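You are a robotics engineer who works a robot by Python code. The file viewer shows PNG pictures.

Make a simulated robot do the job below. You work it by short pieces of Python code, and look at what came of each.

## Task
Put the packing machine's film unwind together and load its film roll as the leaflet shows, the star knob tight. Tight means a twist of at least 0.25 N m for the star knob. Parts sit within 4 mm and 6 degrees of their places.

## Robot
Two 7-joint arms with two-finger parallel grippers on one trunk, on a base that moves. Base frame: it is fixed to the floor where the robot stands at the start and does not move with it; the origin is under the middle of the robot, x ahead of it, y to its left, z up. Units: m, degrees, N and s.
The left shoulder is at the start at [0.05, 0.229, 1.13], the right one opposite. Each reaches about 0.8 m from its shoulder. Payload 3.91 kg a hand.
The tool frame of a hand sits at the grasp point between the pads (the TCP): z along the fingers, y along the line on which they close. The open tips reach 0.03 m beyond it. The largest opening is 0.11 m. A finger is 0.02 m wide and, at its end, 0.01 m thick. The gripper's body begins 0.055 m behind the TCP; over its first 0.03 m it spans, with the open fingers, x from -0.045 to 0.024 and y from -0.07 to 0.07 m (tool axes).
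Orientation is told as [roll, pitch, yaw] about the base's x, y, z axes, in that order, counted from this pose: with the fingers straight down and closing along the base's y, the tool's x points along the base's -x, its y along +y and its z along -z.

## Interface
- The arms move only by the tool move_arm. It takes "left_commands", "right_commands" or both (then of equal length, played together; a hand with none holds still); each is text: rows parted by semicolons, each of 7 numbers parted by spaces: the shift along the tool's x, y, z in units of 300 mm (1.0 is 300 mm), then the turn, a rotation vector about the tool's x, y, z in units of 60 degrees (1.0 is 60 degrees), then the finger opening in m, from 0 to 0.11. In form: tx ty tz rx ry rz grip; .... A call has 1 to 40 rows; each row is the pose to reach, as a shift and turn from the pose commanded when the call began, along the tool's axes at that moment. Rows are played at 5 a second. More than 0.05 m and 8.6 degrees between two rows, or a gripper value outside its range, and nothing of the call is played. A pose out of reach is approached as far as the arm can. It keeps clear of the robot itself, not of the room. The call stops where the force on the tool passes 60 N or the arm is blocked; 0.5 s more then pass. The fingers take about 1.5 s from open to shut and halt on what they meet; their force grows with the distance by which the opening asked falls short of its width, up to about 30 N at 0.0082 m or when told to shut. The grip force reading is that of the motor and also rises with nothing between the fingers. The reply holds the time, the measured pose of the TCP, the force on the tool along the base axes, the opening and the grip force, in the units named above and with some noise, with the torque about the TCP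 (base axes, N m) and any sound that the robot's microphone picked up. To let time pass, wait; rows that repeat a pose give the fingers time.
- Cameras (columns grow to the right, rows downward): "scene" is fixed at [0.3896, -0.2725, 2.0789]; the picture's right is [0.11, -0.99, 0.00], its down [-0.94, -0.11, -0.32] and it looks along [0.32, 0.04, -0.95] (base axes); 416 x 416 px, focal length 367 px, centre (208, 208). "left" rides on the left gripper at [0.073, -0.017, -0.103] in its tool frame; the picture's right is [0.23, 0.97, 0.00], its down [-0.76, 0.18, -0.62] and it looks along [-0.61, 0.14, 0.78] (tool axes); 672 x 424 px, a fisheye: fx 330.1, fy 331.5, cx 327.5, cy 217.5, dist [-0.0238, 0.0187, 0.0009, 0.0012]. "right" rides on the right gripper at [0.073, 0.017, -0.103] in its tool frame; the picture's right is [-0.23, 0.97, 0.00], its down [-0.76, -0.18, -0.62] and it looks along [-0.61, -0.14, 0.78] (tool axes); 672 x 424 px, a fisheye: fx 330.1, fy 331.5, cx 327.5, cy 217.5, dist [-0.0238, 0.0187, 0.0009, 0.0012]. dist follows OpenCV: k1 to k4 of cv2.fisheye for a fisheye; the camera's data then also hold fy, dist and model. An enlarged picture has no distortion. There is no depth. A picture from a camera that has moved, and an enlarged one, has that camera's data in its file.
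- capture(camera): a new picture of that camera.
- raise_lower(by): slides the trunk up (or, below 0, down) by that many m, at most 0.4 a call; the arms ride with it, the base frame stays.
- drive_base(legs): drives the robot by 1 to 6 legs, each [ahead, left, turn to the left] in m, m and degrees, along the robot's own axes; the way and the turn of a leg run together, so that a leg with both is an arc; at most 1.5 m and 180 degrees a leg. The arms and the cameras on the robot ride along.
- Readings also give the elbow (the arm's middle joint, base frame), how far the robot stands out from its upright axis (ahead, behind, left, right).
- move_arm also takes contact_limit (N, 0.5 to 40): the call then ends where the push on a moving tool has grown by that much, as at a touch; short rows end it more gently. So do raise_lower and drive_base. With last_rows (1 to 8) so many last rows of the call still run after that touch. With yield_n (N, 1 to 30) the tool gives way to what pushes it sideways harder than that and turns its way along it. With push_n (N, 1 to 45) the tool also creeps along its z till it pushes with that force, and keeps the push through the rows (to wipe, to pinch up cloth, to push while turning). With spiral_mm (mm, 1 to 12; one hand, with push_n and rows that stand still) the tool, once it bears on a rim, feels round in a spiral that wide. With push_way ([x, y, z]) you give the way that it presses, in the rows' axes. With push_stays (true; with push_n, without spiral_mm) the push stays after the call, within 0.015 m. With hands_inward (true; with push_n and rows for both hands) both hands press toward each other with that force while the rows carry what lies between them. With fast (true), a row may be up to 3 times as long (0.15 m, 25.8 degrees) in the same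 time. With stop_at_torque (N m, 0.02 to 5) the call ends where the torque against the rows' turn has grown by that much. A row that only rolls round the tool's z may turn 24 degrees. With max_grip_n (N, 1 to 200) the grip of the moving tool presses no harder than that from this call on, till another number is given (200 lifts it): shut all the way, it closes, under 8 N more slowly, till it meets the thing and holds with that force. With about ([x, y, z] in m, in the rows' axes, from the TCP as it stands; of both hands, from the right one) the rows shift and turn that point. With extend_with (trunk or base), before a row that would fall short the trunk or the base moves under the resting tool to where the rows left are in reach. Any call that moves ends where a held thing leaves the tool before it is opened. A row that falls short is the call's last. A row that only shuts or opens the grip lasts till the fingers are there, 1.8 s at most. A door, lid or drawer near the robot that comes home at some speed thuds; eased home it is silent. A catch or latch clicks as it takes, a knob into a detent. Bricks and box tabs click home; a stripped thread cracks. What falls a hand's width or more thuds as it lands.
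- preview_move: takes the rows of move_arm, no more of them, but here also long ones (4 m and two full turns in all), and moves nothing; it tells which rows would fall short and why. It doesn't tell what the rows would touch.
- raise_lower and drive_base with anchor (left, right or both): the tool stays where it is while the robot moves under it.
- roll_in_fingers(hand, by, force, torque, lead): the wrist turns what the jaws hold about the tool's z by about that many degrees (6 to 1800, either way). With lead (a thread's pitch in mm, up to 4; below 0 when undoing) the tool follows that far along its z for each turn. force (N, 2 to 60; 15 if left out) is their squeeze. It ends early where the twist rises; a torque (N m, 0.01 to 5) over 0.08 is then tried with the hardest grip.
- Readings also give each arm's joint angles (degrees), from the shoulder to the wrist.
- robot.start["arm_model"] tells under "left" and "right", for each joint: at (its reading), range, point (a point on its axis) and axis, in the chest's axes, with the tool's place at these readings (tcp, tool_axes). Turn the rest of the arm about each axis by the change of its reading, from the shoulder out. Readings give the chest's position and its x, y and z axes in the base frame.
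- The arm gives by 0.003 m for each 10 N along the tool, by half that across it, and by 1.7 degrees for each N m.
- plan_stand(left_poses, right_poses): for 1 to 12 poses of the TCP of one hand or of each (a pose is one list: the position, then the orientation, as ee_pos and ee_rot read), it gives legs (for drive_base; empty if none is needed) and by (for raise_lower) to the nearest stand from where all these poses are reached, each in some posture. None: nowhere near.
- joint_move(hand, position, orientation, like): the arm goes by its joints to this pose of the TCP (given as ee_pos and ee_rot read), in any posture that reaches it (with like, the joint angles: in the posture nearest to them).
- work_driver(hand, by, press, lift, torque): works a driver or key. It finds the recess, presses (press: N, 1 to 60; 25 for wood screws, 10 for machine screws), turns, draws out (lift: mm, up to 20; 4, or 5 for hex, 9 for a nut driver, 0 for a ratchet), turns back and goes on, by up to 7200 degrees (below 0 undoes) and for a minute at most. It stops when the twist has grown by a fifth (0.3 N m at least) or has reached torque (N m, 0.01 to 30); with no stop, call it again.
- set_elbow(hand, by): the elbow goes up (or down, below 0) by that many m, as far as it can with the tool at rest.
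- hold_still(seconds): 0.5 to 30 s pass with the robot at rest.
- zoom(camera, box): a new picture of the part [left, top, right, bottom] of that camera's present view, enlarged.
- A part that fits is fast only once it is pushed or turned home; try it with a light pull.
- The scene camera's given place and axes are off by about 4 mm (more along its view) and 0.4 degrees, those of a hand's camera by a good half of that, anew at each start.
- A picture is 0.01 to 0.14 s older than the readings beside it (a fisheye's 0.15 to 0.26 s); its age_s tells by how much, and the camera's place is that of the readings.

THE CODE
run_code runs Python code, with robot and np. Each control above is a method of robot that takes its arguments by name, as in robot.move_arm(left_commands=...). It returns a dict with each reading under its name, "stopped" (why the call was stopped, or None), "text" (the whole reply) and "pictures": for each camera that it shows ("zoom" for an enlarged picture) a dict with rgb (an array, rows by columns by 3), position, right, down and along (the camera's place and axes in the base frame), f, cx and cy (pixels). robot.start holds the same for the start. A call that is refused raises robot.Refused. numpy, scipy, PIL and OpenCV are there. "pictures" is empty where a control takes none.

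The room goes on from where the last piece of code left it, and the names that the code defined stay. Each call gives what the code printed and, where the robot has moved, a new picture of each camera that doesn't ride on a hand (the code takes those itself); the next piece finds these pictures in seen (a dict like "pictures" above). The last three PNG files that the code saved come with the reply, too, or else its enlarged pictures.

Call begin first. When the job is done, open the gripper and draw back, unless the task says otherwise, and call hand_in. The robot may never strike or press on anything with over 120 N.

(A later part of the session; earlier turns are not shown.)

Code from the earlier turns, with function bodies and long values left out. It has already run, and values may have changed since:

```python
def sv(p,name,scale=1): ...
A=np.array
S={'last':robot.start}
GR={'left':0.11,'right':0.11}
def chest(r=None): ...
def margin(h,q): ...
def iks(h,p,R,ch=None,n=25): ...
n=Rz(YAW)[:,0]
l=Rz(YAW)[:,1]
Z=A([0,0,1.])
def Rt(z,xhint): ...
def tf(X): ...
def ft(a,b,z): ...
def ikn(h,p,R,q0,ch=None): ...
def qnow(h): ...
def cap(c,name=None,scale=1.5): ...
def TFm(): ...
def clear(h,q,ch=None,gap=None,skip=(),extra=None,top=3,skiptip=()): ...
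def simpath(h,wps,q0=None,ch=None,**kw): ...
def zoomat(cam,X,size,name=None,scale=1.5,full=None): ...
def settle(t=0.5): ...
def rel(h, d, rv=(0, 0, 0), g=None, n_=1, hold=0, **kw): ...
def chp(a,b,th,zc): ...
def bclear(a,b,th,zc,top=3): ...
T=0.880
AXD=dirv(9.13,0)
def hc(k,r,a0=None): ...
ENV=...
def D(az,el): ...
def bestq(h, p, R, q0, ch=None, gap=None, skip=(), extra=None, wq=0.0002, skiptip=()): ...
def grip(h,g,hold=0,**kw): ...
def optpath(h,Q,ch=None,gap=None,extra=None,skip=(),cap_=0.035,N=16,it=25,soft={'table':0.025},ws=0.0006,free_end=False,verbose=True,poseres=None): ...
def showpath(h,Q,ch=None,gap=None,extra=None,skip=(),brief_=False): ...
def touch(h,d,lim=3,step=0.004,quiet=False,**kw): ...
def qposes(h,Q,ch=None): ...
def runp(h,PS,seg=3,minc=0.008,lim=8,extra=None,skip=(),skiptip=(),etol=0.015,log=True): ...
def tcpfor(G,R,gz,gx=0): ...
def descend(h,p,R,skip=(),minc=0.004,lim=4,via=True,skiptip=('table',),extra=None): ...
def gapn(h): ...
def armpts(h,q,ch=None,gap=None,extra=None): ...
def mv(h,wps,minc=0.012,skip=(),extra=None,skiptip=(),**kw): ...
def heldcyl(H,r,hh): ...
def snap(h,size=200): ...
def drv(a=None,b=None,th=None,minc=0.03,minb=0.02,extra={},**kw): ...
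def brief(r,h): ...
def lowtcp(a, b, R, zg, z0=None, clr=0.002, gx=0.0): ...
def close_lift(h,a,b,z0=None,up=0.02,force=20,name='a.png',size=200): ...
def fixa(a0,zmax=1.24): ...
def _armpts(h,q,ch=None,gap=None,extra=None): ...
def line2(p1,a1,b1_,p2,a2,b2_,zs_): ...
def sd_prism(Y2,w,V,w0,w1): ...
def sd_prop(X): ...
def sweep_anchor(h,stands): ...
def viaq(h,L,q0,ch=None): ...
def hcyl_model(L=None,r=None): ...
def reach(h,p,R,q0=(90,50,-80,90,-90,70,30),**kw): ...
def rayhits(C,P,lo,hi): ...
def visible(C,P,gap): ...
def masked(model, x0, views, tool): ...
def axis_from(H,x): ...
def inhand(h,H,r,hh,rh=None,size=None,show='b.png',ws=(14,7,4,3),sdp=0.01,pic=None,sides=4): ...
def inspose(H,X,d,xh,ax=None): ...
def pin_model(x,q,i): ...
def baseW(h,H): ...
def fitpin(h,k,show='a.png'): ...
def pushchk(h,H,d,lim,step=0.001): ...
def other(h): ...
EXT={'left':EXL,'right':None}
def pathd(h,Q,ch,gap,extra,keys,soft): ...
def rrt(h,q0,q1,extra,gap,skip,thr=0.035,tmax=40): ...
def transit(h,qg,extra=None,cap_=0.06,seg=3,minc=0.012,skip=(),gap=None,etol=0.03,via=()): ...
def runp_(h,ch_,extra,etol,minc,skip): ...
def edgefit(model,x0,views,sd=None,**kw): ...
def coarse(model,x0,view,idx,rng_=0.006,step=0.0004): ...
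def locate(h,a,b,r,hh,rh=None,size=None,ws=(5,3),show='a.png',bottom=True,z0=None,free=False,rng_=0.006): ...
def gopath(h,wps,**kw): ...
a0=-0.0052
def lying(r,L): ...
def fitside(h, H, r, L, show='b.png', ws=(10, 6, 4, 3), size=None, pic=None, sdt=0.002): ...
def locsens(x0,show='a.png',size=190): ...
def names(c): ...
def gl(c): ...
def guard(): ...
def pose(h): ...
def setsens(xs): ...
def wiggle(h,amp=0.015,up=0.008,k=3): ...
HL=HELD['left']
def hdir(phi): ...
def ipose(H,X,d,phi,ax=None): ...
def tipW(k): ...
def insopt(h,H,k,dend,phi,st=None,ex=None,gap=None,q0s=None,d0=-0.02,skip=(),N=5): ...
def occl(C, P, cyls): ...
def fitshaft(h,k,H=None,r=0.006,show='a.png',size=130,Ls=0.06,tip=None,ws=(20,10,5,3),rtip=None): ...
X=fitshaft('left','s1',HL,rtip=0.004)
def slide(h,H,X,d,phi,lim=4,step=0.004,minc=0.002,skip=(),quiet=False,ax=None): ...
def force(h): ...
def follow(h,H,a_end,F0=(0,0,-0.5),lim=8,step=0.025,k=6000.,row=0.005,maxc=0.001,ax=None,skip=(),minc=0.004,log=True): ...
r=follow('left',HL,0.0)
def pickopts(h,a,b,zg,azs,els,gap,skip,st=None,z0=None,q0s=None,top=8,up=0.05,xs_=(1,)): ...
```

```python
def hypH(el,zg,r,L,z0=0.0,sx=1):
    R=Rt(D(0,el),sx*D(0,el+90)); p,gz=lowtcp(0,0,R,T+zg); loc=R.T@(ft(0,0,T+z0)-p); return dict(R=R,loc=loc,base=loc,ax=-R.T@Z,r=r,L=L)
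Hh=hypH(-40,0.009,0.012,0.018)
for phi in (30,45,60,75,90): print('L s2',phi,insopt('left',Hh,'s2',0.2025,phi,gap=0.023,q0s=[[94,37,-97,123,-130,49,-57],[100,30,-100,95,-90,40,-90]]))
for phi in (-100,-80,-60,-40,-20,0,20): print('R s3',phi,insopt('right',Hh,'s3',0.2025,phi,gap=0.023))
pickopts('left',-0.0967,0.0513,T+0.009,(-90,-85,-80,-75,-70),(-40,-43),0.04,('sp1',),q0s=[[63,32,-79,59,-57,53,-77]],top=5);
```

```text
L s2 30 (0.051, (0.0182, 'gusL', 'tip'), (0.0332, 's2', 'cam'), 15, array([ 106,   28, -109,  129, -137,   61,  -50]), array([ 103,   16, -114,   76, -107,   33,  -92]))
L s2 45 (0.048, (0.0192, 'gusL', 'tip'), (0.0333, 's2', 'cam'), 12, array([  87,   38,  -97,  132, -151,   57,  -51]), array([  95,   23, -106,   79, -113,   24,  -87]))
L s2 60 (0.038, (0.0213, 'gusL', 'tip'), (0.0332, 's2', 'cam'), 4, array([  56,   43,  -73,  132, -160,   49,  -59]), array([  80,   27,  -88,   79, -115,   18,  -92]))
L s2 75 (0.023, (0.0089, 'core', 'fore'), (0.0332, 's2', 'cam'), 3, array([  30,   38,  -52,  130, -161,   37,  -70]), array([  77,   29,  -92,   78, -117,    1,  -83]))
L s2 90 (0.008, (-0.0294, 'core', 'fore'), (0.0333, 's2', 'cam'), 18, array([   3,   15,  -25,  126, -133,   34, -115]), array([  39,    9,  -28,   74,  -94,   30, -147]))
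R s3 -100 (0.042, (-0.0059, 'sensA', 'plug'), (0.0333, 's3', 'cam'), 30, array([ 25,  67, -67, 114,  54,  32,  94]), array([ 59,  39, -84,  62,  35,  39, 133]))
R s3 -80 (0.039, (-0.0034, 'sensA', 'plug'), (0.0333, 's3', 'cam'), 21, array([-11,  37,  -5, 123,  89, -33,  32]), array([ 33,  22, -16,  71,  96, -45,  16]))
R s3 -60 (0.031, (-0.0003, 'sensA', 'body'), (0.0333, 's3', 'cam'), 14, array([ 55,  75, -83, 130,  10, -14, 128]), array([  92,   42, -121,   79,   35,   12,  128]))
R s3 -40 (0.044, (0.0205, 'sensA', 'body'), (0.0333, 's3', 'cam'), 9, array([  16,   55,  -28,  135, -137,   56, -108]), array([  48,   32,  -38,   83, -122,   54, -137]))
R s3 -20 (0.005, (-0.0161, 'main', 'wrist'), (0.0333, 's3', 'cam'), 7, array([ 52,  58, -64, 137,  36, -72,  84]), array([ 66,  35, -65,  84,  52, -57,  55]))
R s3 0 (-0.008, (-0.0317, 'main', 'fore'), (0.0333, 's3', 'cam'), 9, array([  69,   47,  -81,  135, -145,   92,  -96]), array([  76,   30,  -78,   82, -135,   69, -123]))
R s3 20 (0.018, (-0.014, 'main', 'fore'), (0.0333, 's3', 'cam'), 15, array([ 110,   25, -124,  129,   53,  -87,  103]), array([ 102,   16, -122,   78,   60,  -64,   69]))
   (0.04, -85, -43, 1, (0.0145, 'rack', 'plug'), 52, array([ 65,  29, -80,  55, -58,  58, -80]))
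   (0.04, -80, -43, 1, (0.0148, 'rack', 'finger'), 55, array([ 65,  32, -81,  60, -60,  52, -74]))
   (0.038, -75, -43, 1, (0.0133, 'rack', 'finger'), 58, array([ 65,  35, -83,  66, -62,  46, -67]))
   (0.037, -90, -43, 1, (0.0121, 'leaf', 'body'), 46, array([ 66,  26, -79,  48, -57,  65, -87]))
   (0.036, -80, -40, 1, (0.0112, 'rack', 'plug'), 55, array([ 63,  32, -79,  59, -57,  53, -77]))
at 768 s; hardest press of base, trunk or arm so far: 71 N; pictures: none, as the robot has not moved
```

```python
for st in [(-0.75,-0.05,0,1.22),(-0.75,-0.05,0,1.17)]:
    print(st,bclear(*st,top=2))
    for phi in (35,45,55): print('L s2',phi,insopt('left',Hh,'s2',0.2025,phi,st,gap=0.023,q0s=[[94,37,-97,123,-130,49,-57],[100,30,-100,95,-90,40,-90]]))
    for phi in (-50,-44,-38): print('R s3',phi,insopt('right',Hh,'s3',0.2025,phi,st,gap=0.023,q0s=[[30,45,-35,110,-130,55,-120]]))
    pickopts('left',-0.0967,0.0513,T+0.009,(-85,-80,-75),(-41,),0.04,('sp1',),st=st,q0s=[[63,32,-79,59,-57,53,-77]],top=2)
    pickopts('right',-0.2644,-0.3262,T+0.009,(50,70,90,110),(-40,),0.04,('sp2',),st=st,q0s=[[81,73,-118,93,-29,44,-104],[40,60,-50,93,-80,60,-90]],top=3)
```

```text
(-0.75, -0.05, 0, 1.22) [(0.0681, 'drum', 'foot'), (0.1731, 'legR', 'shin')]
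L s2 35 (0.066, (0.0184, 'gusL', 'tip'), (0.0332, 's2', 'cam'), 27, array([  99,   32, -102,  117, -134,   53,  -63]), array([  93,   11, -100,   53,  -92,   34, -119]))
L s2 45 (0.062, (0.0192, 'gusL', 'tip'), (0.0333, 's2', 'cam'), 22, array([  91,   37,  -97,  119, -142,   47,  -58]), array([  92,   14, -101,   56,  -84,   25, -122]))
L s2 55 (0.052, (0.0205, 'gusL', 'tip'), (0.0332, 's2', 'cam'), 14, array([  81,   41,  -90,  120, -150,   41,  -55]), array([  88,   17,  -98,   57,  -73,   18, -129]))
R s3 -50 (0.04, (0.0051, 'sensA', 'body'), (0.0333, 's3', 'cam'), 17, array([  24,   50,  -29,  120, -124,   47, -117]), array([  57,   23,  -36,   57, -105,   48, -155]))
R s3 -44 (0.054, (0.014, 'sensA', 'body'), (0.0333, 's3', 'cam'), 20, array([  27,   49,  -31,  121, -128,   54, -115]), array([  59,   22,  -38,   59, -111,   51, -152]))
R s3 -38 (0.065, (0.0218, 'main', 'wrist'), (0.0333, 's3', 'cam'), 22, array([  31,   48,  -34,  122, -131,   60, -115]), array([  60,   22,  -40,   60, -117,   53, -150]))
   (0.037, -75, -41, 1, (0.0118, 'rack', 'finger'), 29, array([  80,   20, -117,   37,  -14,   51,  -92]))
   (0.034, -80, -41, 1, (0.0113, 'core', 'fore'), 22, array([  77,   14, -117,   24,  -12,   62,  -97]))
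   (0.055, 90, -40, 1, (0.0327, 'table', 'plug'), 32, array([  81,   57, -114,   70,  -25,   62, -109]))
   (0.055, 90, -40, 1, (0.0327, 'table', 'plug'), 35, array([ 43,  54, -50,  70, -63,  77, -92]))
   (0.055, 110, -40, 1, (0.0319, 'table', 'plug'), 31, array([  80,   45, -114,   51,  -28,   83, -122]))
(-0.75, -0.05, 0, 1.17) [(0.0681, 'drum', 'foot'), (0.1406, 'legR', 'shin')]
L s2 35 (0.066, (0.0184, 'gusL', 'tip'), (0.0332, 's2', 'cam'), 27, array([ 107,   32, -101,  117, -124,   53,  -66]), array([  97,   11,  -97,   53,  -90,   39, -121]))
L s2 45 (0.067, (0.0192, 'gusL', 'tip'), (0.0332, 's2', 'cam'), 25, array([ 100,   37,  -97,  119, -132,   47,  -60]), array([  95,   15,  -96,   56,  -85,   32, -121]))
L s2 55 (0.066, (0.0205, 'gusL', 'tip'), (0.0333, 's2', 'cam'), 23, array([  90,   41,  -91,  121, -140,   42,  -56]), array([  92,   18,  -96,   58,  -75,   24, -125]))
R s3 -50 (0.047, (0.0051, 'sensA', 'body'), (0.0333, 's3', 'cam'), 21, array([  30,   50,  -28,  123, -120,   54, -113]), array([  61,   23,  -36,   60, -107,   53, -150]))
R s3 -44 (0.055, (0.014, 'sensA', 'body'), (0.0333, 's3', 'cam'), 21, array([  34,   49,  -30,  123, -123,   61, -113]), array([  63,   23,  -37,   61, -113,   56, -148]))
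R s3 -38 (0.062, (0.0219, 'main', 'wrist'), (0.0333, 's3', 'cam'), 20, array([  38,   48,  -32,  124, -126,   67, -113]), array([  64,   22,  -39,   62, -118,   58, -147]))
   (0.035, -80, -41, 1, (0.0126, 'core', 'fore'), 22, array([  87,   19, -124,   37,   -8,   58,  -93]))
   (0.034, -75, -41, 1, (0.0118, 'rack', 'finger'), 22, array([  88,   23, -123,   46,  -10,   49,  -89]))
   (0.055, 90, -40, 1, (0.0327, 'table', 'plug'), 33, array([  88,   61, -114,   76,  -29,   64, -102]))
   (0.055, 90, -40, 1, (0.0327, 'table', 'plug'), 32, array([ 46,  57, -49,  76, -62,  80, -86]))
   (0.055, 110, -40, 1, (0.0319, 'table', 'plug'), 28, array([  86,   49, -113,   58,  -29,   84, -116]))
at 768 s; hardest press of base, trunk or arm so far: 71 N; pictures: none, as the robot has not moved
```

```python
def goq(h,qg,via=(),extra=None,cap_=0.05,N=None,seg=3,show=False,minc=0.01,skip=(),etol=0.025,gap=None):
    extra=EXT[h] if extra is None else extra; gap=max(gapn(h),GR[h]) if gap is None else gap
    P=[qnow(h)]+[A(v,float) for v in via]+[A(qg,float)]; ln=np.linalg.norm(np.diff(A(P),axis=0),axis=1).sum(); N=N or int(np.clip(ln/13,6,24))
    Q=optpath(h,P,N=N,extra=extra,cap_=cap_,it=10,verbose=show,skip=skip,gap=gap,soft={'table':0.02,'rack':0.02})
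    Qs=[Q[i-1]+(Q[i]-Q[i-1])*t for i in range(1,N) for t in (0.33,0.66,1)]; keys=[k for k in ENV if k not in skip]
    Dd,nm=pathd(h,Qs,chest(),gap,extra,keys,{}); j=np.unravel_index(Dd.argmin(),Dd.shape); print('  path',N,'worst',round(Dd.min(),3),keys[j[1]],nm[j[2]],j[0]//3+1)
    if Dd.min()<minc: showpath(h,Q,None,gap,extra,skip); raise RuntimeError('path')
    runp(h,qposes(h,Q)[1:],seg=seg,lim=None,extra=extra,etol=etol,log=False,skip=skip,minc=minc*0.6)
    dq=qnow(h)-A(qg)
    if np.abs(dq).max()>15: print('  q off by',dq.round())
GR['left']=0.04
R=Rt(D(-80,-41),Z); p,gz=lowtcp(-0.0967,0.0513,R,T+0.009)
q,ok=ikn('left',p+Z*0.045,R,[65,32,-81,60,-60,52,-74]); print(q.round(),ok,clear('left',q,gap=0.04))
goq('left',q)
x=locate('left',-0.0967,0.0513,0.012,0.018,rh=0.0072); cap('left','b.png',1.2)
```

```text
[ 68.  35. -80.  66. -59.  54. -70.] True [(0.0298, 'sp1', 'tip'), (0.0413, 'core', 'fore'), (0.0446, 'leaf', 'body')]
  path 6 worst -0.004 s1 tip 1
0 [-0.05  -0.008  1.277] z [ 0.4 -0.6 -0.6] x [-0.9 -0.3 -0.3] [ 105   24  -84   65  -70   58 -130] 0.022 s1 tip
1 [-0.076  0.019  1.174] z [ 0.2 -0.7 -0.7] x [-0.9 -0.4  0.1] [  95   30  -84   70  -65   62 -118] -0.004 s1 tip
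2 [-0.095  0.037  1.099] z [ 0.1 -0.7 -0.7] x [-0.8 -0.5  0.4] [  87   33  -84   72  -62   63 -106] 0.051 plate tip
3 [-0.104  0.049  1.042] z [ 0.1 -0.7 -0.7] x [-0.5 -0.6  0.6] [ 80  34 -83  71 -61  61 -94] 0.06 s2 tip
4 [-0.104  0.061  0.997] z [ 0.1 -0.7 -0.7] x [-0.2 -0.7  0.7] [ 74  35 -82  69 -60  58 -82] 0.067 sp1 tip
5 [-0.101  0.074  0.954] z [ 0.1 -0.7 -0.7] x [ 0.1 -0.6  0.8] [ 68  35 -80  66 -59  54 -70] 0.03 sp1 tip
Traceback (most recent call last):
  File "code159", line 14, in <module>
    goq('left',q)
    ~~~^^^^^^^^^^
  File "code159", line 7, in goq
    if Dd.min()<minc: showpath(h,Q,None,gap,extra,skip); raise RuntimeError('path')
                                                         ^^^^^^^^^^^^^^^^^^^^^^^^^^
RuntimeError: path
at 768 s; hardest press of base, trunk or arm so far: 71 N; pictures: none, as the robot has not moved
```

```python
p_,R_=pose('left'); mv('left',(p_+l*0.065-n*0.03,R_),quiet=True)
goq('left',q,N=8)
x=locate('left',-0.0967,0.0513,0.012,0.018,rh=0.0072); cap('left','b.png',1.2)
```

```text
path 8 worst 0.03 sp1 tip 7
[775.2] l [-0.1015  0.0738  0.9542] F[ 0.6  0.3 -0.2] M[-0.02 -0.01  0.01] gap0.0404 gf0.0 q[ 70  36 -85  66 -55  52 -71] zc1.234 
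  edges 61 of 74 inl 59 med 0.13
  located [-0.0957  0.0512  0.012   0.898   0.88    0.0074]
at 776 s; hardest press of base, trunk or arm so far: 71 N; pictures: scene, a.png, b.png
```

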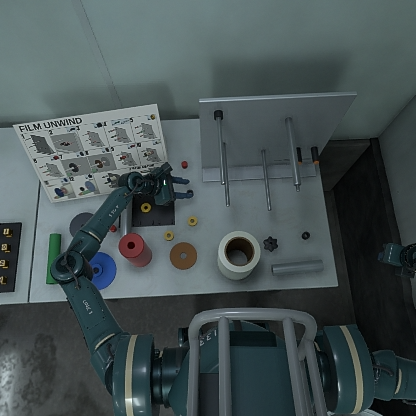

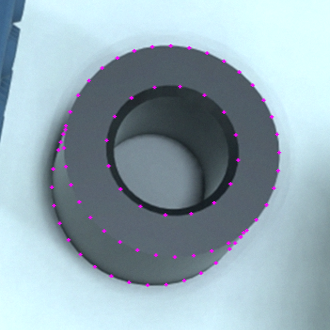

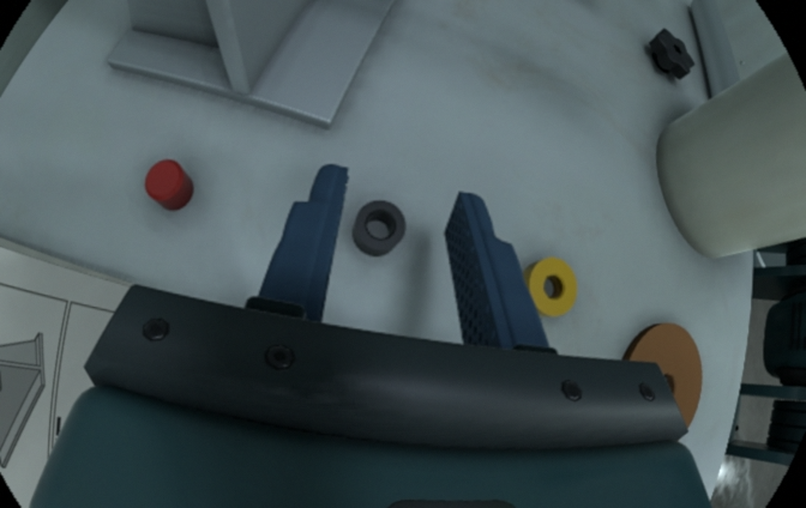

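```python
def lowtcp(a,b,R,zg,z0=None,clr=0.002,gx=0.0):
    z0=T if z0 is None else z0; drop=0.03*-R[2,2]+0.01*abs(R[2,0]); zt=z0+clr+drop; gz=(zt+gx*R[2,0]-zg)/-R[2,2]
    return tcpfor([a,b,zg],R,gz,gx),gz
p,gz=lowtcp(x[0],x[1],R,T+0.009,gx=-0.0048,clr=0.0015); print(gz,reach('left',p,R,qnow('left'),gap=0.04,skip=('sp1',),skiptip=('table',)))
descend('left',p,R,skip=('sp1',),minc=0.003)
HL=close_lift('left',x[0],x[1],up=0.025,force=16); del ENV['sp1']
inhand('left',HL,0.012,0.018,rh=0.0074,sdp=0.02); HL.update(L=0.018,r=0.012); EXT['left']=([HL['base']-HL['ax']*0.009],0.015)
```

```text
0.02455001756725542 (array([ 65.8565,  31.6667, -84.3808,  59.3697, -54.2049,  50.6335, -76.9471]), True, 55, (0.0115, 'rack', 'plug'))
[778.6] l [-0.098   0.0643  0.9079] F[ 0.3  0.6 -0.6] M[0.02 0.01 0.  ] gap0.0404 gf0.0 q[ 66  31 -84  59 -55  51 -77] zc1.234 
     clear [(0.0113, 'rack', 'plug'), (0.0134, 'core', 'fore')]
[779.9] l [-0.0972  0.0651  0.9101] F[-1.1 -0.6  1.4] M[0.03 0.01 0.01] gap0.0229 gf14.4 q[ 66  31 -84  59 -55  51 -77] zc1.234 
[782.8] l [-0.0969  0.0638  0.9336] F[ 0.6 -1.3 -0.1] M[ 0.04 -0.03  0.  ] gap0.0229 gf14.3 q[ 68  33 -84  62 -56  52 -73] zc1.234 
  gap 0.0229 -> 0.0229 loc [-0.0137  0.0008  0.0302]
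  edges 68 of 75 inl 67 med 0.14
  in hand: base [-0.0123  0.      0.03  ] was [-0.0137  0.0008  0.0302] tilt [0.05 0.1 ]
at 783 s; hardest press of base, trunk or arm so far: 71 N; pictures: scene, a.png, b.png
```

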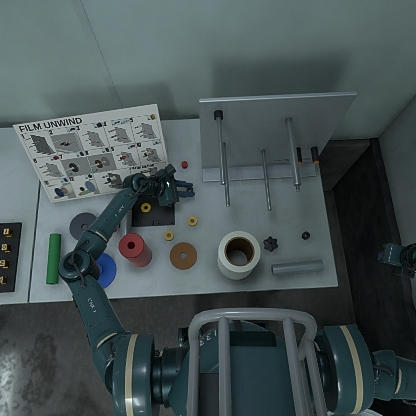

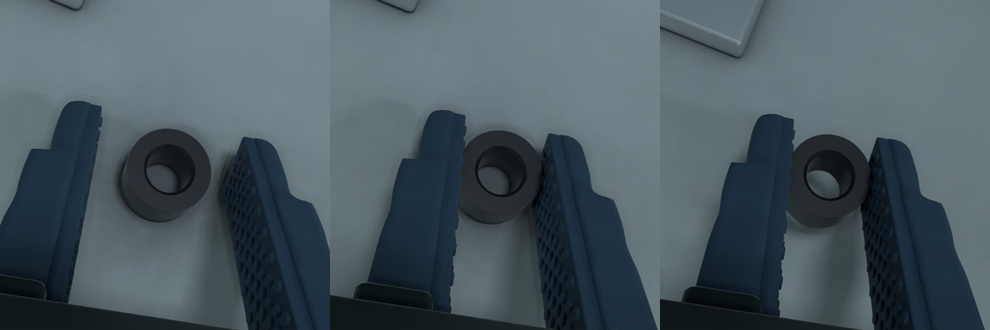

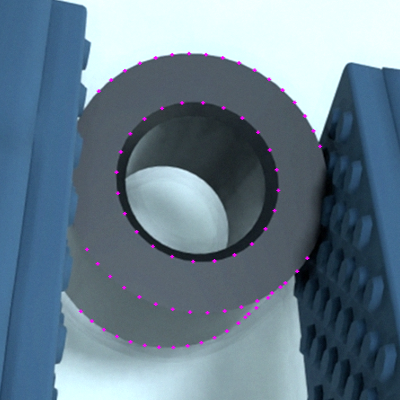

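```python
wiggle('left',amp=0.01,up=0.01,k=2); Ht=dict(HL); inhand('left',Ht,0.012,0.018,rh=0.0074,sdp=0.02,show=None)
GR['right']=0.04
R=Rt(D(85,-40),Z); p,gz=lowtcp(-0.2644,-0.3262,R,T+0.009,gx=-0.0048)
q,ok,mg,cl=reach('right',p+Z*0.045,R,[50,60,-60,90,-70,65,-90],gap=0.04); print(q.round(),ok,mg,cl)
goq('right',q)
x=locate('right',-0.2644,-0.3262,0.012,0.018,rh=0.0074); cap('right','b.png',1.2)
```

```text
[784.9] l [-0.0975  0.0646  0.9344] F[ 0.6 -0.8  0.3] M[-0.   -0.01  0.01] gap0.0229 gf14.4 q[ 68  33 -84  63 -56  52 -73] zc1.234 
  edges 70 of 75 inl 66 med 0.12
  in hand: base [-0.0122  0.0001  0.0299] was [-0.0137  0.0008  0.0302] tilt [0.04 0.1 ]
[ 38.  74. -57.  96. -53.  60. -85.] True 48 (0.0294, 'sp2', 'tip')
  path 11 worst 0.029 sp2 tip 10
[793.3] r [-0.2666 -0.3421  0.9528] F[-1.   0.2 -0.4] M[0.   0.   0.03] gap0.0398 gf0.1 q[ 41  74 -60  96 -51  60 -86] zc1.236 
  edges 57 of 74 inl 54 med 0.62
  located [-0.2644 -0.3268  0.012   0.898   0.88    0.0073]
at 794 s; hardest press of base, trunk or arm so far: 71 N; pictures: scene, a.png, b.png
```

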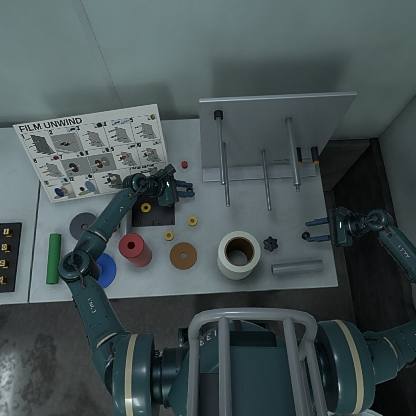

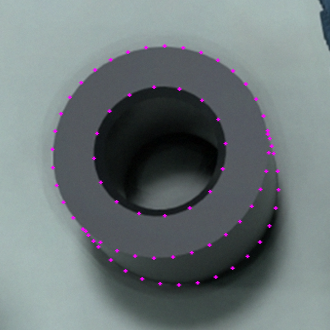

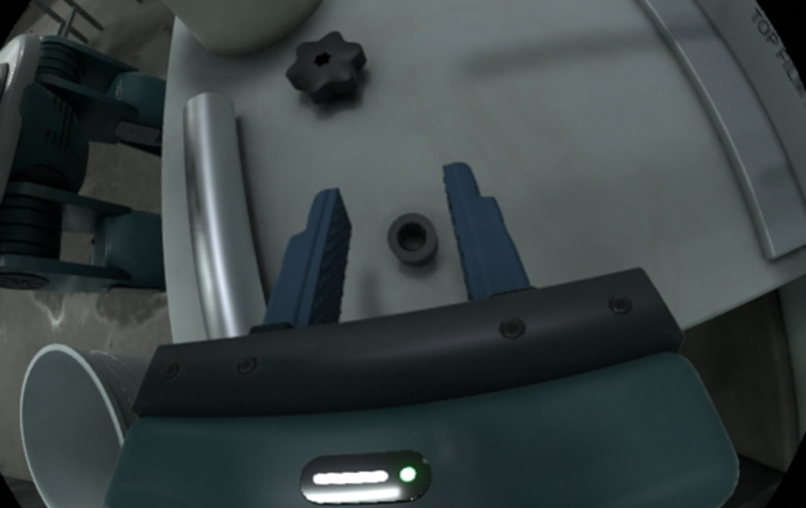

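```python
p,gz=lowtcp(x[0],x[1],R,T+0.009,gx=-0.0048,clr=0.0015)
descend('right',p,R,skip=('sp2',),minc=0.003)
HR=close_lift('right',x[0],x[1],up=0.02,force=16); del ENV['sp2']
inhand('right',HR,0.012,0.018,rh=0.0074,sdp=0.02,show=None); wiggle('right',amp=0.01,up=0.01,k=2)
inhand('right',HR,0.012,0.018,rh=0.0074,sdp=0.02); HR.update(L=0.018,r=0.012); EXT['right']=([HR['base']-HR['ax']*0.009],0.015)
```

```text
[796.2] r [-0.2674 -0.3418  0.9085] F[-0.2  0.1 -0.1] M[-0.01 -0.01  0.02] gap0.0398 gf0.1 q[ 37  70 -61  91 -52  57 -92] zc1.236 
     clear [(0.0325, 'table', 'plug'), (0.0439, 'gray1', 'body')]
[797.6] r [-0.2675 -0.3415  0.9086] F[-0.9  0.  -0.6] M[-0.02 -0.01  0.  ] gap0.0228 gf13.9 q[ 37  70 -61  91 -52  57 -92] zc1.236 
[800.3] r [-0.2661 -0.3414  0.9287] F[-0.5  0.5  0.4] M[-0.03 -0.02  0.04] gap0.0228 gf13.5 q[ 38  72 -61  94 -52  58 -90] zc1.236 
  gap 0.0228 -> 0.0228 loc [-0.0123  0.0017  0.0299]
  edges 65 of 77 inl 65 med 0.17
  in hand: base [-0.0121  0.0002  0.0312] was [-0.0123  0.0017  0.0299] tilt [-0.06 -0.1 ]
[802.3] r [-0.2673 -0.3434  0.9302] F[-0.4 -0.  -0.4] M[0.04 0.01 0.  ] gap0.0228 gf13.7 q[ 38  72 -60  94 -52  58 -89] zc1.236 
  edges 65 of 77 inl 64 med 0.16
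  in hand: base [-0.0122  0.0002  0.0312] was [-0.0123  0.0017  0.0299] tilt [-0.07 -0.14]
at 803 s; hardest press of base, trunk or arm so far: 71 N; pictures: scene, a.png, b.png
```

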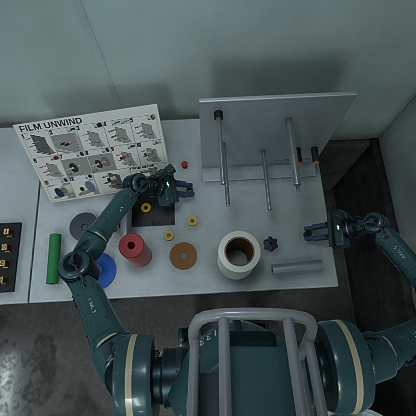

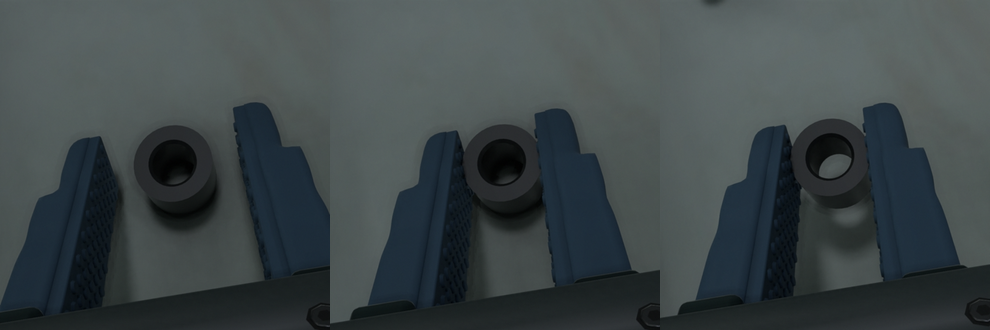

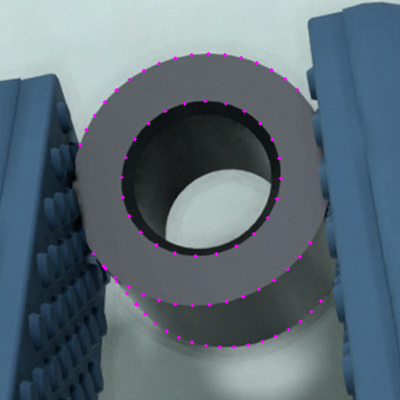

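```python
mv('left',(ft(-0.12,0.075,1.07),pose('left')[1]),extra=EXT['left'],quiet=True,step=0.015)
mv('right',(ft(-0.22,-0.34,1.01),pose('right')[1]),extra=EXT['right'],quiet=True,step=0.015)
drv(a=-0.742,extra=dict(EXT))
o=insopt('left',HL,'s2',0.2025,40,q0s=[[95,35,-99,118,-138,50,-60]]); print(o)
p,R=ipose(HL,tipW('s2'),0.03,40); q,ok=ikn('left',p,R,o[4]); print(q.round(),ok,clear('left',q,extra=EXT['left']))
goq('left',q,N=8)
X=fitshaft('left','s2',HL,rtip=0.004)
```

```text
stand [-0.7421 -0.0507  0.5731  1.2364] None sweep ((0.0836, 'core', 'body', 'left'), (0.0716, 'drum', 'foot')) []
(0.062, (0.0232, 'gusL', 'tip'), (0.0228, 's2', 'cam'), 19, array([  91,   33, -100,  119, -145,   52,  -57]), array([  93,   12, -105,   57,  -92,   25, -113]))
[  91.   33. -100.  121. -146.   53.  -56.] True [(0.0239, 's2', 'held'), (0.0263, 'roll', 'tip'), (0.1082, 's1', 'body')]
  path 8 worst 0.021 s2 held 7
[815.2] l [-0.269  -0.0527  1.0812] F[ 0.1  0.7 -0.5] M[-0.   -0.02  0.02] gap0.0217 gf14.7 q[  94   33 -103  121 -147   52  -52] zc1.238 
  edges 16 of 19 inl 16 med 0.12
  shaft off (b,z) mm [-0.72  0.11] part - tip [-32.5   1.2  -0.9]
at 816 s; hardest press of base, trunk or arm so far: 71 N; pictures: scene, a.png
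```

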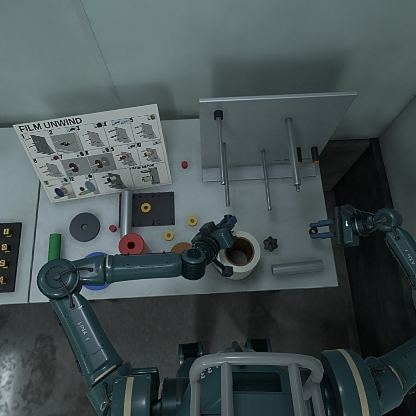

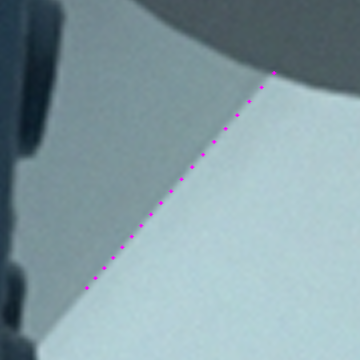

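```python
Ht=dict(HL); inhand('left',Ht,0.012,0.018,rh=0.0074,sdp=0.05,ws=(30,14,7,4,3)); print(gapn('left'),gapn('right')); sv(snap('left',200),'a.png',0.8)
```

```text
edges 63 of 71 inl 62 med 0.12
  in hand: base [-0.0135  0.0001  0.0306] was [-0.0137  0.0008  0.0302] tilt [ 0.31 -0.09]
0.0217 0.0225
at 816 s; hardest press of base, trunk or arm so far: 71 N; pictures: b.png, a.png
```

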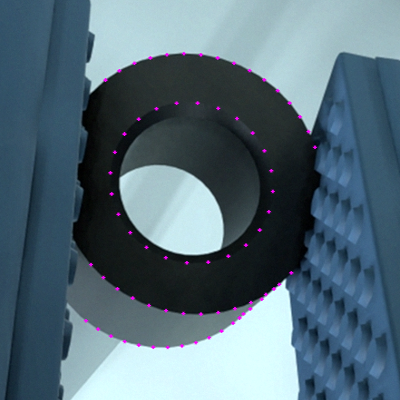

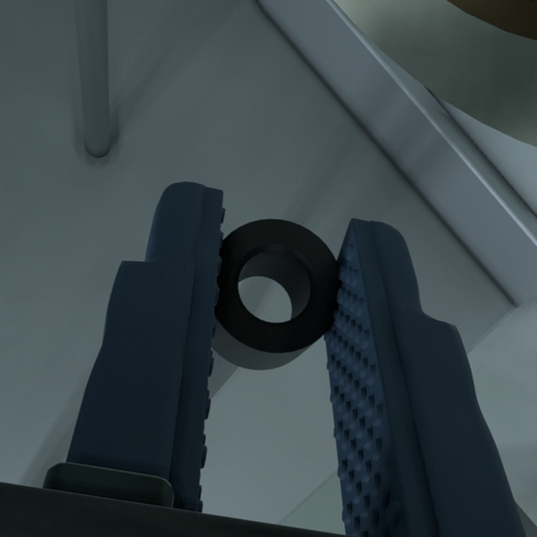

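```python
p,R=ipose(HL,tipW('s2')+hdir(40)*0.022,0.02,40); mv('left',(p,R),extra=EXT['left'],quiet=True,minc=0.008,step=0.01)
X=fitshaft('left','s2',HL,rtip=0.004)
```

```text
Traceback (most recent call last):
  File "code151", line 14, in fitshaft
    x=edgefit(m,x0,[(p,q)],sd=[.003,.003],ws=ws,show=show,w_=360,gain=2,minedge=0.04); X=X0+l*x[0]+Z*x[1]
  File "code118", line 6, in edgefit
    return full(_edgefit(lambda y,q,i:model(full(y),q,i),x0[fr],views,sd[fr],**kw))
                ~~~~~~~~^^^^^^^^^^^^^^^^^^^^^^^^^^^^^^^^^^^^^^^^^^^^^^^^^^^^^^^^^^
  File "code50", line 44, in edgefit
    s_=least_squares(fun,x,loss='cauchy',f_scale=max(0.6,w/6),x_scale=0.001); x=s_.x
  File "code50", line 42, in fun
    r=np.concatenate(r)
ValueError: need at least one array to concatenate
at 817 s; hardest press of base, trunk or arm so far: 71 N; pictures: scene, 1185_zoom.png
```

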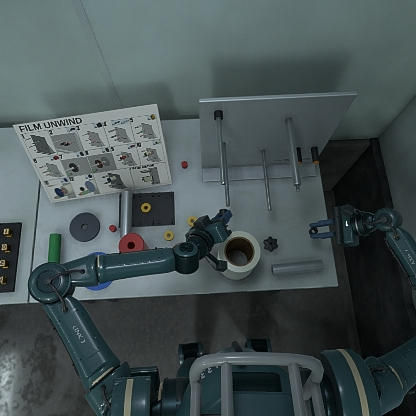

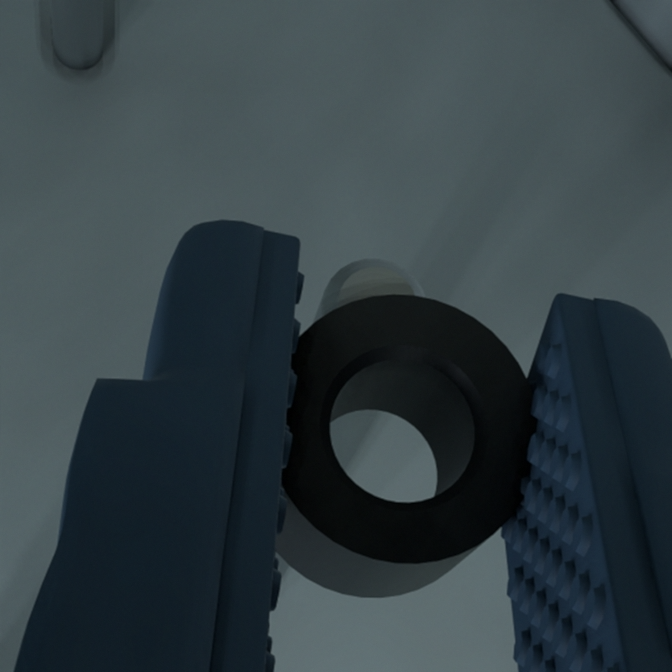

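```python
p,R=ipose(HL,tipW('s2')+hdir(40)*0.038,0.02,40); mv('left',(p,R),extra=EXT['left'],quiet=True,minc=0.008,step=0.01)
X=fitshaft('left','s2',HL,rtip=0.004,ws=(14,8,5,3))
```

```text
edges 27 of 38 inl 23 med 0.2
  shaft off (b,z) mm [-1.28 -0.94] part - tip [-20.1  26.8  31. ]
at 818 s; hardest press of base, trunk or arm so far: 71 N; pictures: scene, a.png
```

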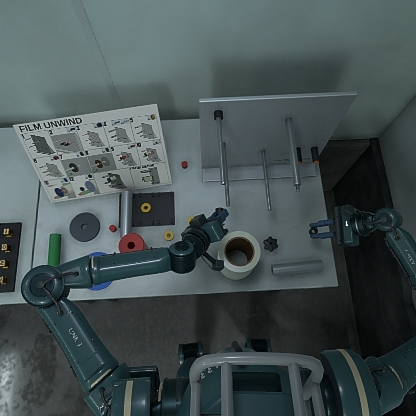

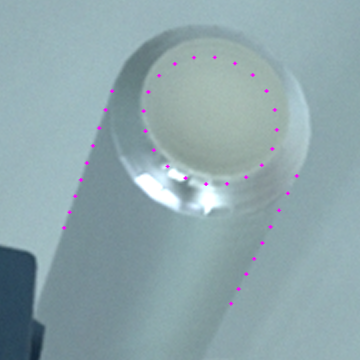

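```python
X=fitshaft('left','s2',HL,rtip=0.0045,ws=(14,8,5,3),show=None)
def err(h,H,X): return ((tf(baseW(h,H))-tf(X))*1000).round(1)
def centre(h,H,X,tol=0.0006,it=3):
    for i in range(it):
        settle(); e=baseW(h,H)-X; e-=(e@AXD)*AXD
        if np.linalg.norm(e)<tol: break
        rel(h,-e)
    print('   centred',err(h,H,X))
def enter(h,H,X,phi,depth=0.024,lim=6,pre=0.005,skip=()):
    p,R=ipose(H,X,0.02,phi); p1,_=ipose(H,X,pre,phi)
    r=mv(h,[(p,R),(p1,R)],quiet=True,minc=0.002,step=0.008,contact_limit=4,skiptip=('s1','s2','s3','main'),skip=skip)
    if r['stopped']: brief(r,h); raise RuntimeError('early touch')
    centre(h,H,X); F0=force(h)
    r=touch(h,AXD*(depth+pre),lim=lim,step=0.002); print('   ',err(h,H,X)); return r,F0
r,F0=enter('left',HL,X,40)
if not r['stopped']: r=follow('left',HL,0.0,F0=(0,0,-0.4))
sv(snap('left',200),'b.png',0.7)
```

```text
edges 20 of 38 inl 17 med 0.28
  shaft off (b,z) mm [-0.75 -0.21] part - tip [-20.1  26.2  30.2]
   centred [-5.1 -0.4  0.3]
[826.6] l [-0.2127 -0.0549  1.0798] F[-0.2 -0.3  0.7] M[ 0.02 -0.    0.  ] gap0.0217 gf14.7 q[  95   30 -104  109 -141   44  -59] zc1.237 
    [24.  -0.9 -1.7]
   [-0.158  -0.0631  1.0694] [-0.6  0.2  0.1] (0.0465, 's2', 'body') mg 24.0  []
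   [-0.1336 -0.0639  1.0688] [-0.4  0.4  0. ] (0.0351, 's2', 'body') mg 27.6  []
   [-0.1079 -0.063   1.0701] [-0.9 -0.1 -1.1] (0.0332, 's2', 'body') mg 31.9  []
   [-0.0835 -0.0638  1.0686] [-0.2 -0.8  0.2] (0.0344, 's2', 'body') mg 37.5  []
   [-0.0588 -0.0642  1.069 ] [ 0.6 -1.3 -1.2] (0.0231, 's2', 'cam') mg 37.7  []
   [-0.0324 -0.0658  1.0685] [-0.3  0.5 -0.2] (0.0208, 's2', 'cam') mg 35.7  []
   [-0.0093 -0.0646  1.0697] [0.8 0.3 0. ] (0.0197, 's2', 'cam') mg 34.4  []
   [-0.007  -0.0643  1.0682] [-2.6 -0.1  0. ] (0.0208, 's2', 'cam') mg 34.5 STOP []
[838.8] l [-0.036  -0.0549  1.0794] F[-2.6 -0.1  0. ] M[-0.01 -0.01 -0.02] gap0.0217 gf14.5 q[  94   12 -107   57  -92   24 -111] zc1.234 STOP stopped in row 4 (left hand): the force on the tool changed by as much as was asked; the commanded p
at 839 s; hardest press of base, trunk or arm so far: 71 N; pictures: scene, b.png
```

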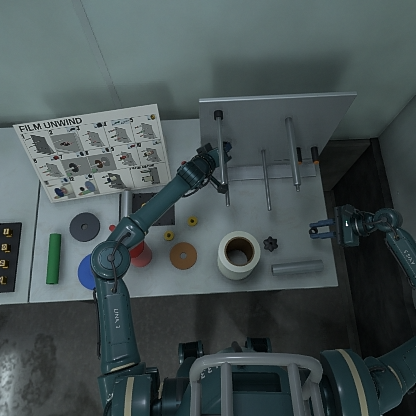

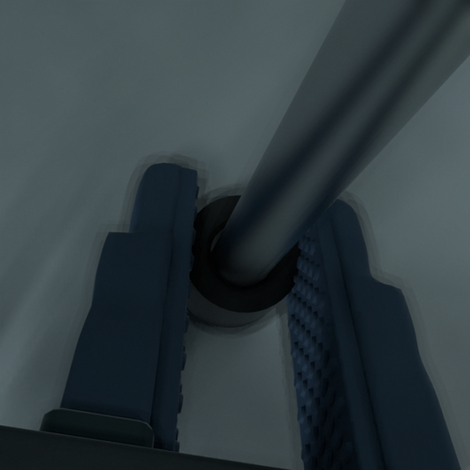

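```python
grip('left',0.036,hold=1); EXT['left']=None; ENV['spB']=hc('s2',0.012,a0-0.018)
touch('left',hdir(40)*0.04-AXD*0.025,lim=4,step=0.006)
settle(); zoomat('left',ft(a0-0.009,-0.064,1.069),150,'b.png',0.6)
p_,R_=pose('left'); mv('left',[(p_+l*0.07-n*0.05,R_),(p_+l*0.16-n*0.10+Z*0.03,R_)],quiet=True)
o=insopt('right',HR,'s3',0.2025,-40,q0s=[[30,45,-35,110,-130,55,-120]]); print(o)
p,R=ipose(HR,tipW('s3')+hdir(-40)*0.036,0.02,-40); q,ok=ikn('right',p,R,o[4]); print(q.round(),ok,clear('right',q,extra=EXT['right']))
goq('right',q,N=8)
X=fitshaft('right','s3',HR,rtip=0.0044,ws=(14,8,5,3))
```

```text
[839.5] l [-0.0333 -0.055   1.0805] F[ 0.4 -0.1  0.2] M[-0.01 -0.03  0.02] gap0.0356 gf0.1 q[  93   12 -107   57  -92   25 -112] zc1.234 
[842.1] l [-0.0587 -0.0281  1.1111] F[-0.5  0.8 -0.4] M[-0.   -0.03  0.03] gap0.0356 gf0.0 q[  99   19 -108   69  -96   26 -104] zc1.234 
(0.06, (0.0185, 'sensA', 'body'), (0.026, 's3', 'cam'), 21, array([  26,   49,  -33,  123, -134,   55, -114]), array([  56,   24,  -40,   63, -116,   50, -149]))
[  27.   54.  -30.  124. -127.   56. -115.] True [(0.0267, 's3', 'held'), (0.0781, 'roll', 'tip'), (0.0785, 'main', 'body')]
  path 8 worst 0.027 s3 held 7
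[852.4] r [-0.2558 -0.2267  1.0498] F[ 0.2  0.8 -0.1] M[-0.03  0.01  0.02] gap0.0225 gf14.1 q[  27   53  -29  124 -127   57 -116] zc1.233 
  edges 34 of 37 inl 33 med 0.13
  shaft off (b,z) mm [-0.74 -1.46] part - tip [-18.7 -22.4  28.7]
at 853 s; hardest press of base, trunk or arm so far: 71 N; pictures: scene, b.png, a.png
```

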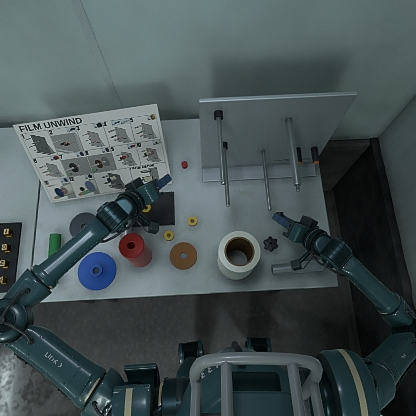

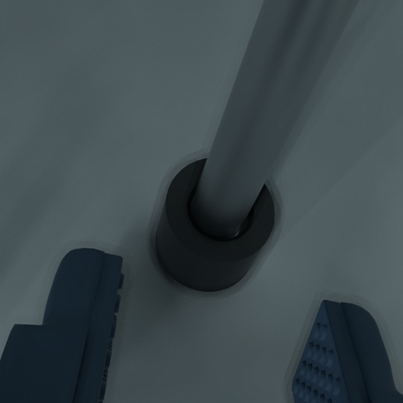

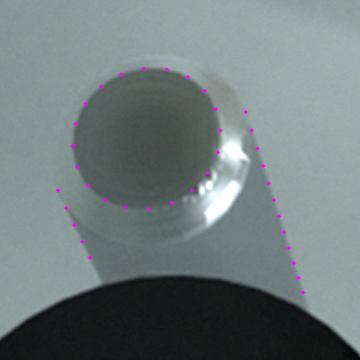

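```python
r,F0=enter('right',HR,X,-40)
if not r['stopped']: r=follow('right',HR,0.0,F0=(0,0,-0.4))
sv(snap('right',200),'b.png',0.7)
```

```text
centred [-6.1 -0.3 -0.7]
[861.9] r [-0.2147 -0.2038  1.0218] F[-1.7 -0.2  3. ] M[-0.01 -0.05  0.03] gap0.0225 gf13.6 q[  31   44  -35  114 -131   55 -119] zc1.233 
    [22.4  0.   0.7]
   [-0.1612 -0.193   1.0108] [ 0.6  1.  -0.1] (0.0437, 'roll', 'cam') mg 32.8  []
   [-0.1353 -0.1914  1.009 ] [ 0.9 -0.8  0.4] (0.04, 's3', 'body') mg 35.8  []
   [-0.1086 -0.1931  1.0101] [-0.6  1.4  0.2] (0.036, 's3', 'body') mg 37.1  []
   [-0.0859 -0.1931  1.0097] [-0.3 -0.5  0.6] (0.0307, 'main', 'wrist') mg 38.2  []
   [-0.0611 -0.1934  1.0083] [-0.3 -0.2  0.1] (0.0277, 'main', 'wrist') mg 34.5  []
   [-0.0347 -0.1922  1.0095] [-0.1  0.   0.4] (0.024, 's3', 'cam') mg 29.9  []
   [-0.0099 -0.1928  1.011 ] [ 0.3  0.1 -0.4] (0.0191, 'sensA', 'body') mg 24.4  []
   [-0.0047 -0.193   1.01  ] [-2.9 -1.1  0.8] (0.0196, 'sensA', 'body') mg 23.7 STOP []
[873.6] r [-0.034  -0.2034  1.0223] F[-2.9 -1.1  0.8] M[ 0.03 -0.    0.03] gap0.0225 gf14.4 q[  56   24  -40   62 -116   50 -149] zc1.234 STOP stopped in row 4 (right hand): the force on the tool changed by as much as was asked; the commanded
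at 874 s; hardest press of base, trunk or arm so far: 71 N; pictures: scene, b.png
```

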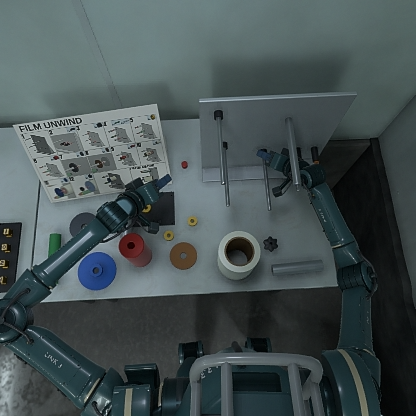

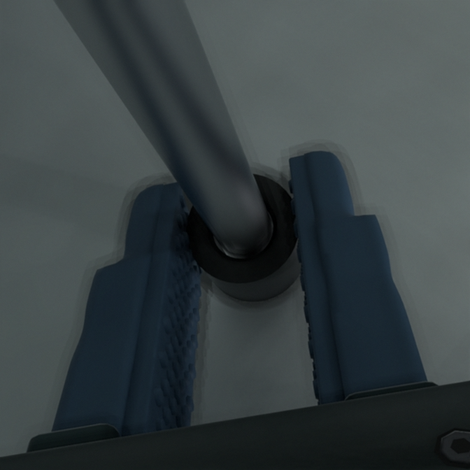

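```python
grip('right',0.036,hold=1); EXT['right']=None; ENV['spC']=hc('s3',0.012,a0-0.018)
touch('right',hdir(-40)*0.012-AXD*0.045,lim=4,step=0.006)
settle(); zoomat('right',ft(a0-0.009,-0.193,1.01),130,'b.png',0.6)
p_,R_=pose('right'); mv('right',[(p_+hdir(-50)*0.02-n*0.05,R_),(ft(-0.24,-0.27,1.06),R_)],quiet=True,minc=0.006)
def rollH(t=0,gz=0.015,off=0):
    ax=A([-np.cos(np.radians(t)),0,np.sin(np.radians(t))]); c=A([0,0,gz]); return dict(base=c+ax*(0.08-off),ax=ax,loc=c-ax*off,u=ax,r=0.018,L=0.16)
for t in (0,15):
    Hh=rollH(t)
    for phi in (-90,-70,-50): print('R s3',t,phi,insopt('right',Hh,'s3',0.1845,phi,gap=0.036,q0s=[[30,45,-35,110,-110,55,-115],[60,70,-80,110,-60,40,-140]]))
    for phi in (35,55,75): print('L s2',t,phi,insopt('left',Hh,'s2',0.1845,phi,gap=0.036,q0s=[[95,35,-99,118,-110,50,-80]]))
    for phi in (35,55,75): print('L s1',t,phi,insopt('left',Hh,'s1',0.1845,phi,gap=0.036,q0s=[[115,44,-92,119,-84,48,-87]]))
```

```text
[874.4] r [-0.0328 -0.2045  1.0224] F[0.1 0.8 0.8] M[ 0.02 -0.02  0.01] gap0.0365 gf0.1 q[  57   24  -40   62 -116   50 -149] zc1.234 
[876.7] r [-0.0778 -0.2115  1.0316] F[ 0.1 -0.2  0.3] M[-0.   -0.03 -0.01] gap0.0365 gf0.0 q[  51   31  -40   78 -119   52 -139] zc1.234 
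R s3 0 -90 None
R s3 0 -70 None
R s3 0 -50 None
L s2 0 35 (0.031, (0.002, 'roll', 'tip'), (0.0552, 'plate', 'plug'), 13, array([  97,   32,  -98,  104,  -71,   52, -115]), array([  90,    0,  -89,   25,  -58,   77, -159]))
L s2 0 55 (0.016, (-0.0012, 'roll', 'tip'), (0.0552, 'plate', 'plug'), 5, array([  84,   41,  -91,  107,  -62,   39, -132]), array([  83,    8,  -80,   32,  -48,   71, -167]))
L s2 0 75 None
L s1 0 35 None
L s1 0 55 (0.068, (0.0701, 'spA', 'plug'), (0.0558, 'plate', 'plug'), 12, array([ 103,   42,  -83,  103,  -49,   54, -124]), array([ 100,    5,  -80,   22,  -44,   85, -160]))
L s1 0 75 (0.062, (0.07, 'spA', 'plug'), (0.059, 'plate', 'plug'), 8, array([  86,   47,  -73,  108,  -41,   42, -138]), array([  90,   13,  -70,   34,  -36,   75, -164]))
R s3 15 -90 None
R s3 15 -70 None
R s3 15 -50 (0.046, (0.0181, 'roll', 'tip'), (0.0561, 's3', 'body'), 12, array([  28,   57,  -33,  118,  -91,   57, -135]), array([  57,   28,  -40,   61,  -89,   71, -160]))
L s2 15 35 (0.048, (0.0006, 'roll', 'tip'), (0.0561, 's2', 'body'), 28, array([ 100,   34, -101,  116,  -98,   45,  -89]), array([  91,   14,  -91,   58,  -72,   55, -138]))
L s2 15 55 (0.04, (-0.0022, 'roll', 'tip'), (0.0561, 's2', 'body'), 22, array([  95,   43, -105,  118,  -99,   22,  -93]), array([  81,   21,  -83,   61,  -59,   45, -150]))
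L s2 15 75 (0.017, (-0.0014, 'roll', 'tip'), (0.0561, 's2', 'body'), 5, array([  71,   48,  -90,  116,  -71,   10, -132]), array([  66,   20,  -65,   58,  -50,   45, -167]))
L s1 15 35 (0.087, (0.0678, 'spA', 'tip'), (0.0561, 's1', 'body'), 32, array([ 119,   36,  -92,  108,  -69,   60, -102]), array([ 107,   12,  -89,   47,  -62,   71, -140]))
L s1 15 55 (0.087, (0.0678, 'spA', 'tip'), (0.0561, 's1', 'body'), 29, array([ 109,   46,  -89,  115,  -69,   41, -104]), array([  99,   21,  -81,   57,  -55,   59, -142]))
L s1 15 75 (0.083, (0.0678, 'spA', 'tip'), (0.0561, 's1', 'body'), 22, array([  97,   53,  -86,  120,  -62,   22, -115]), array([  87,   25,  -71,   62,  -45,   49, -150]))
at 879 s; hardest press of base, trunk or arm so far: 71 N; pictures: scene, b.png
```

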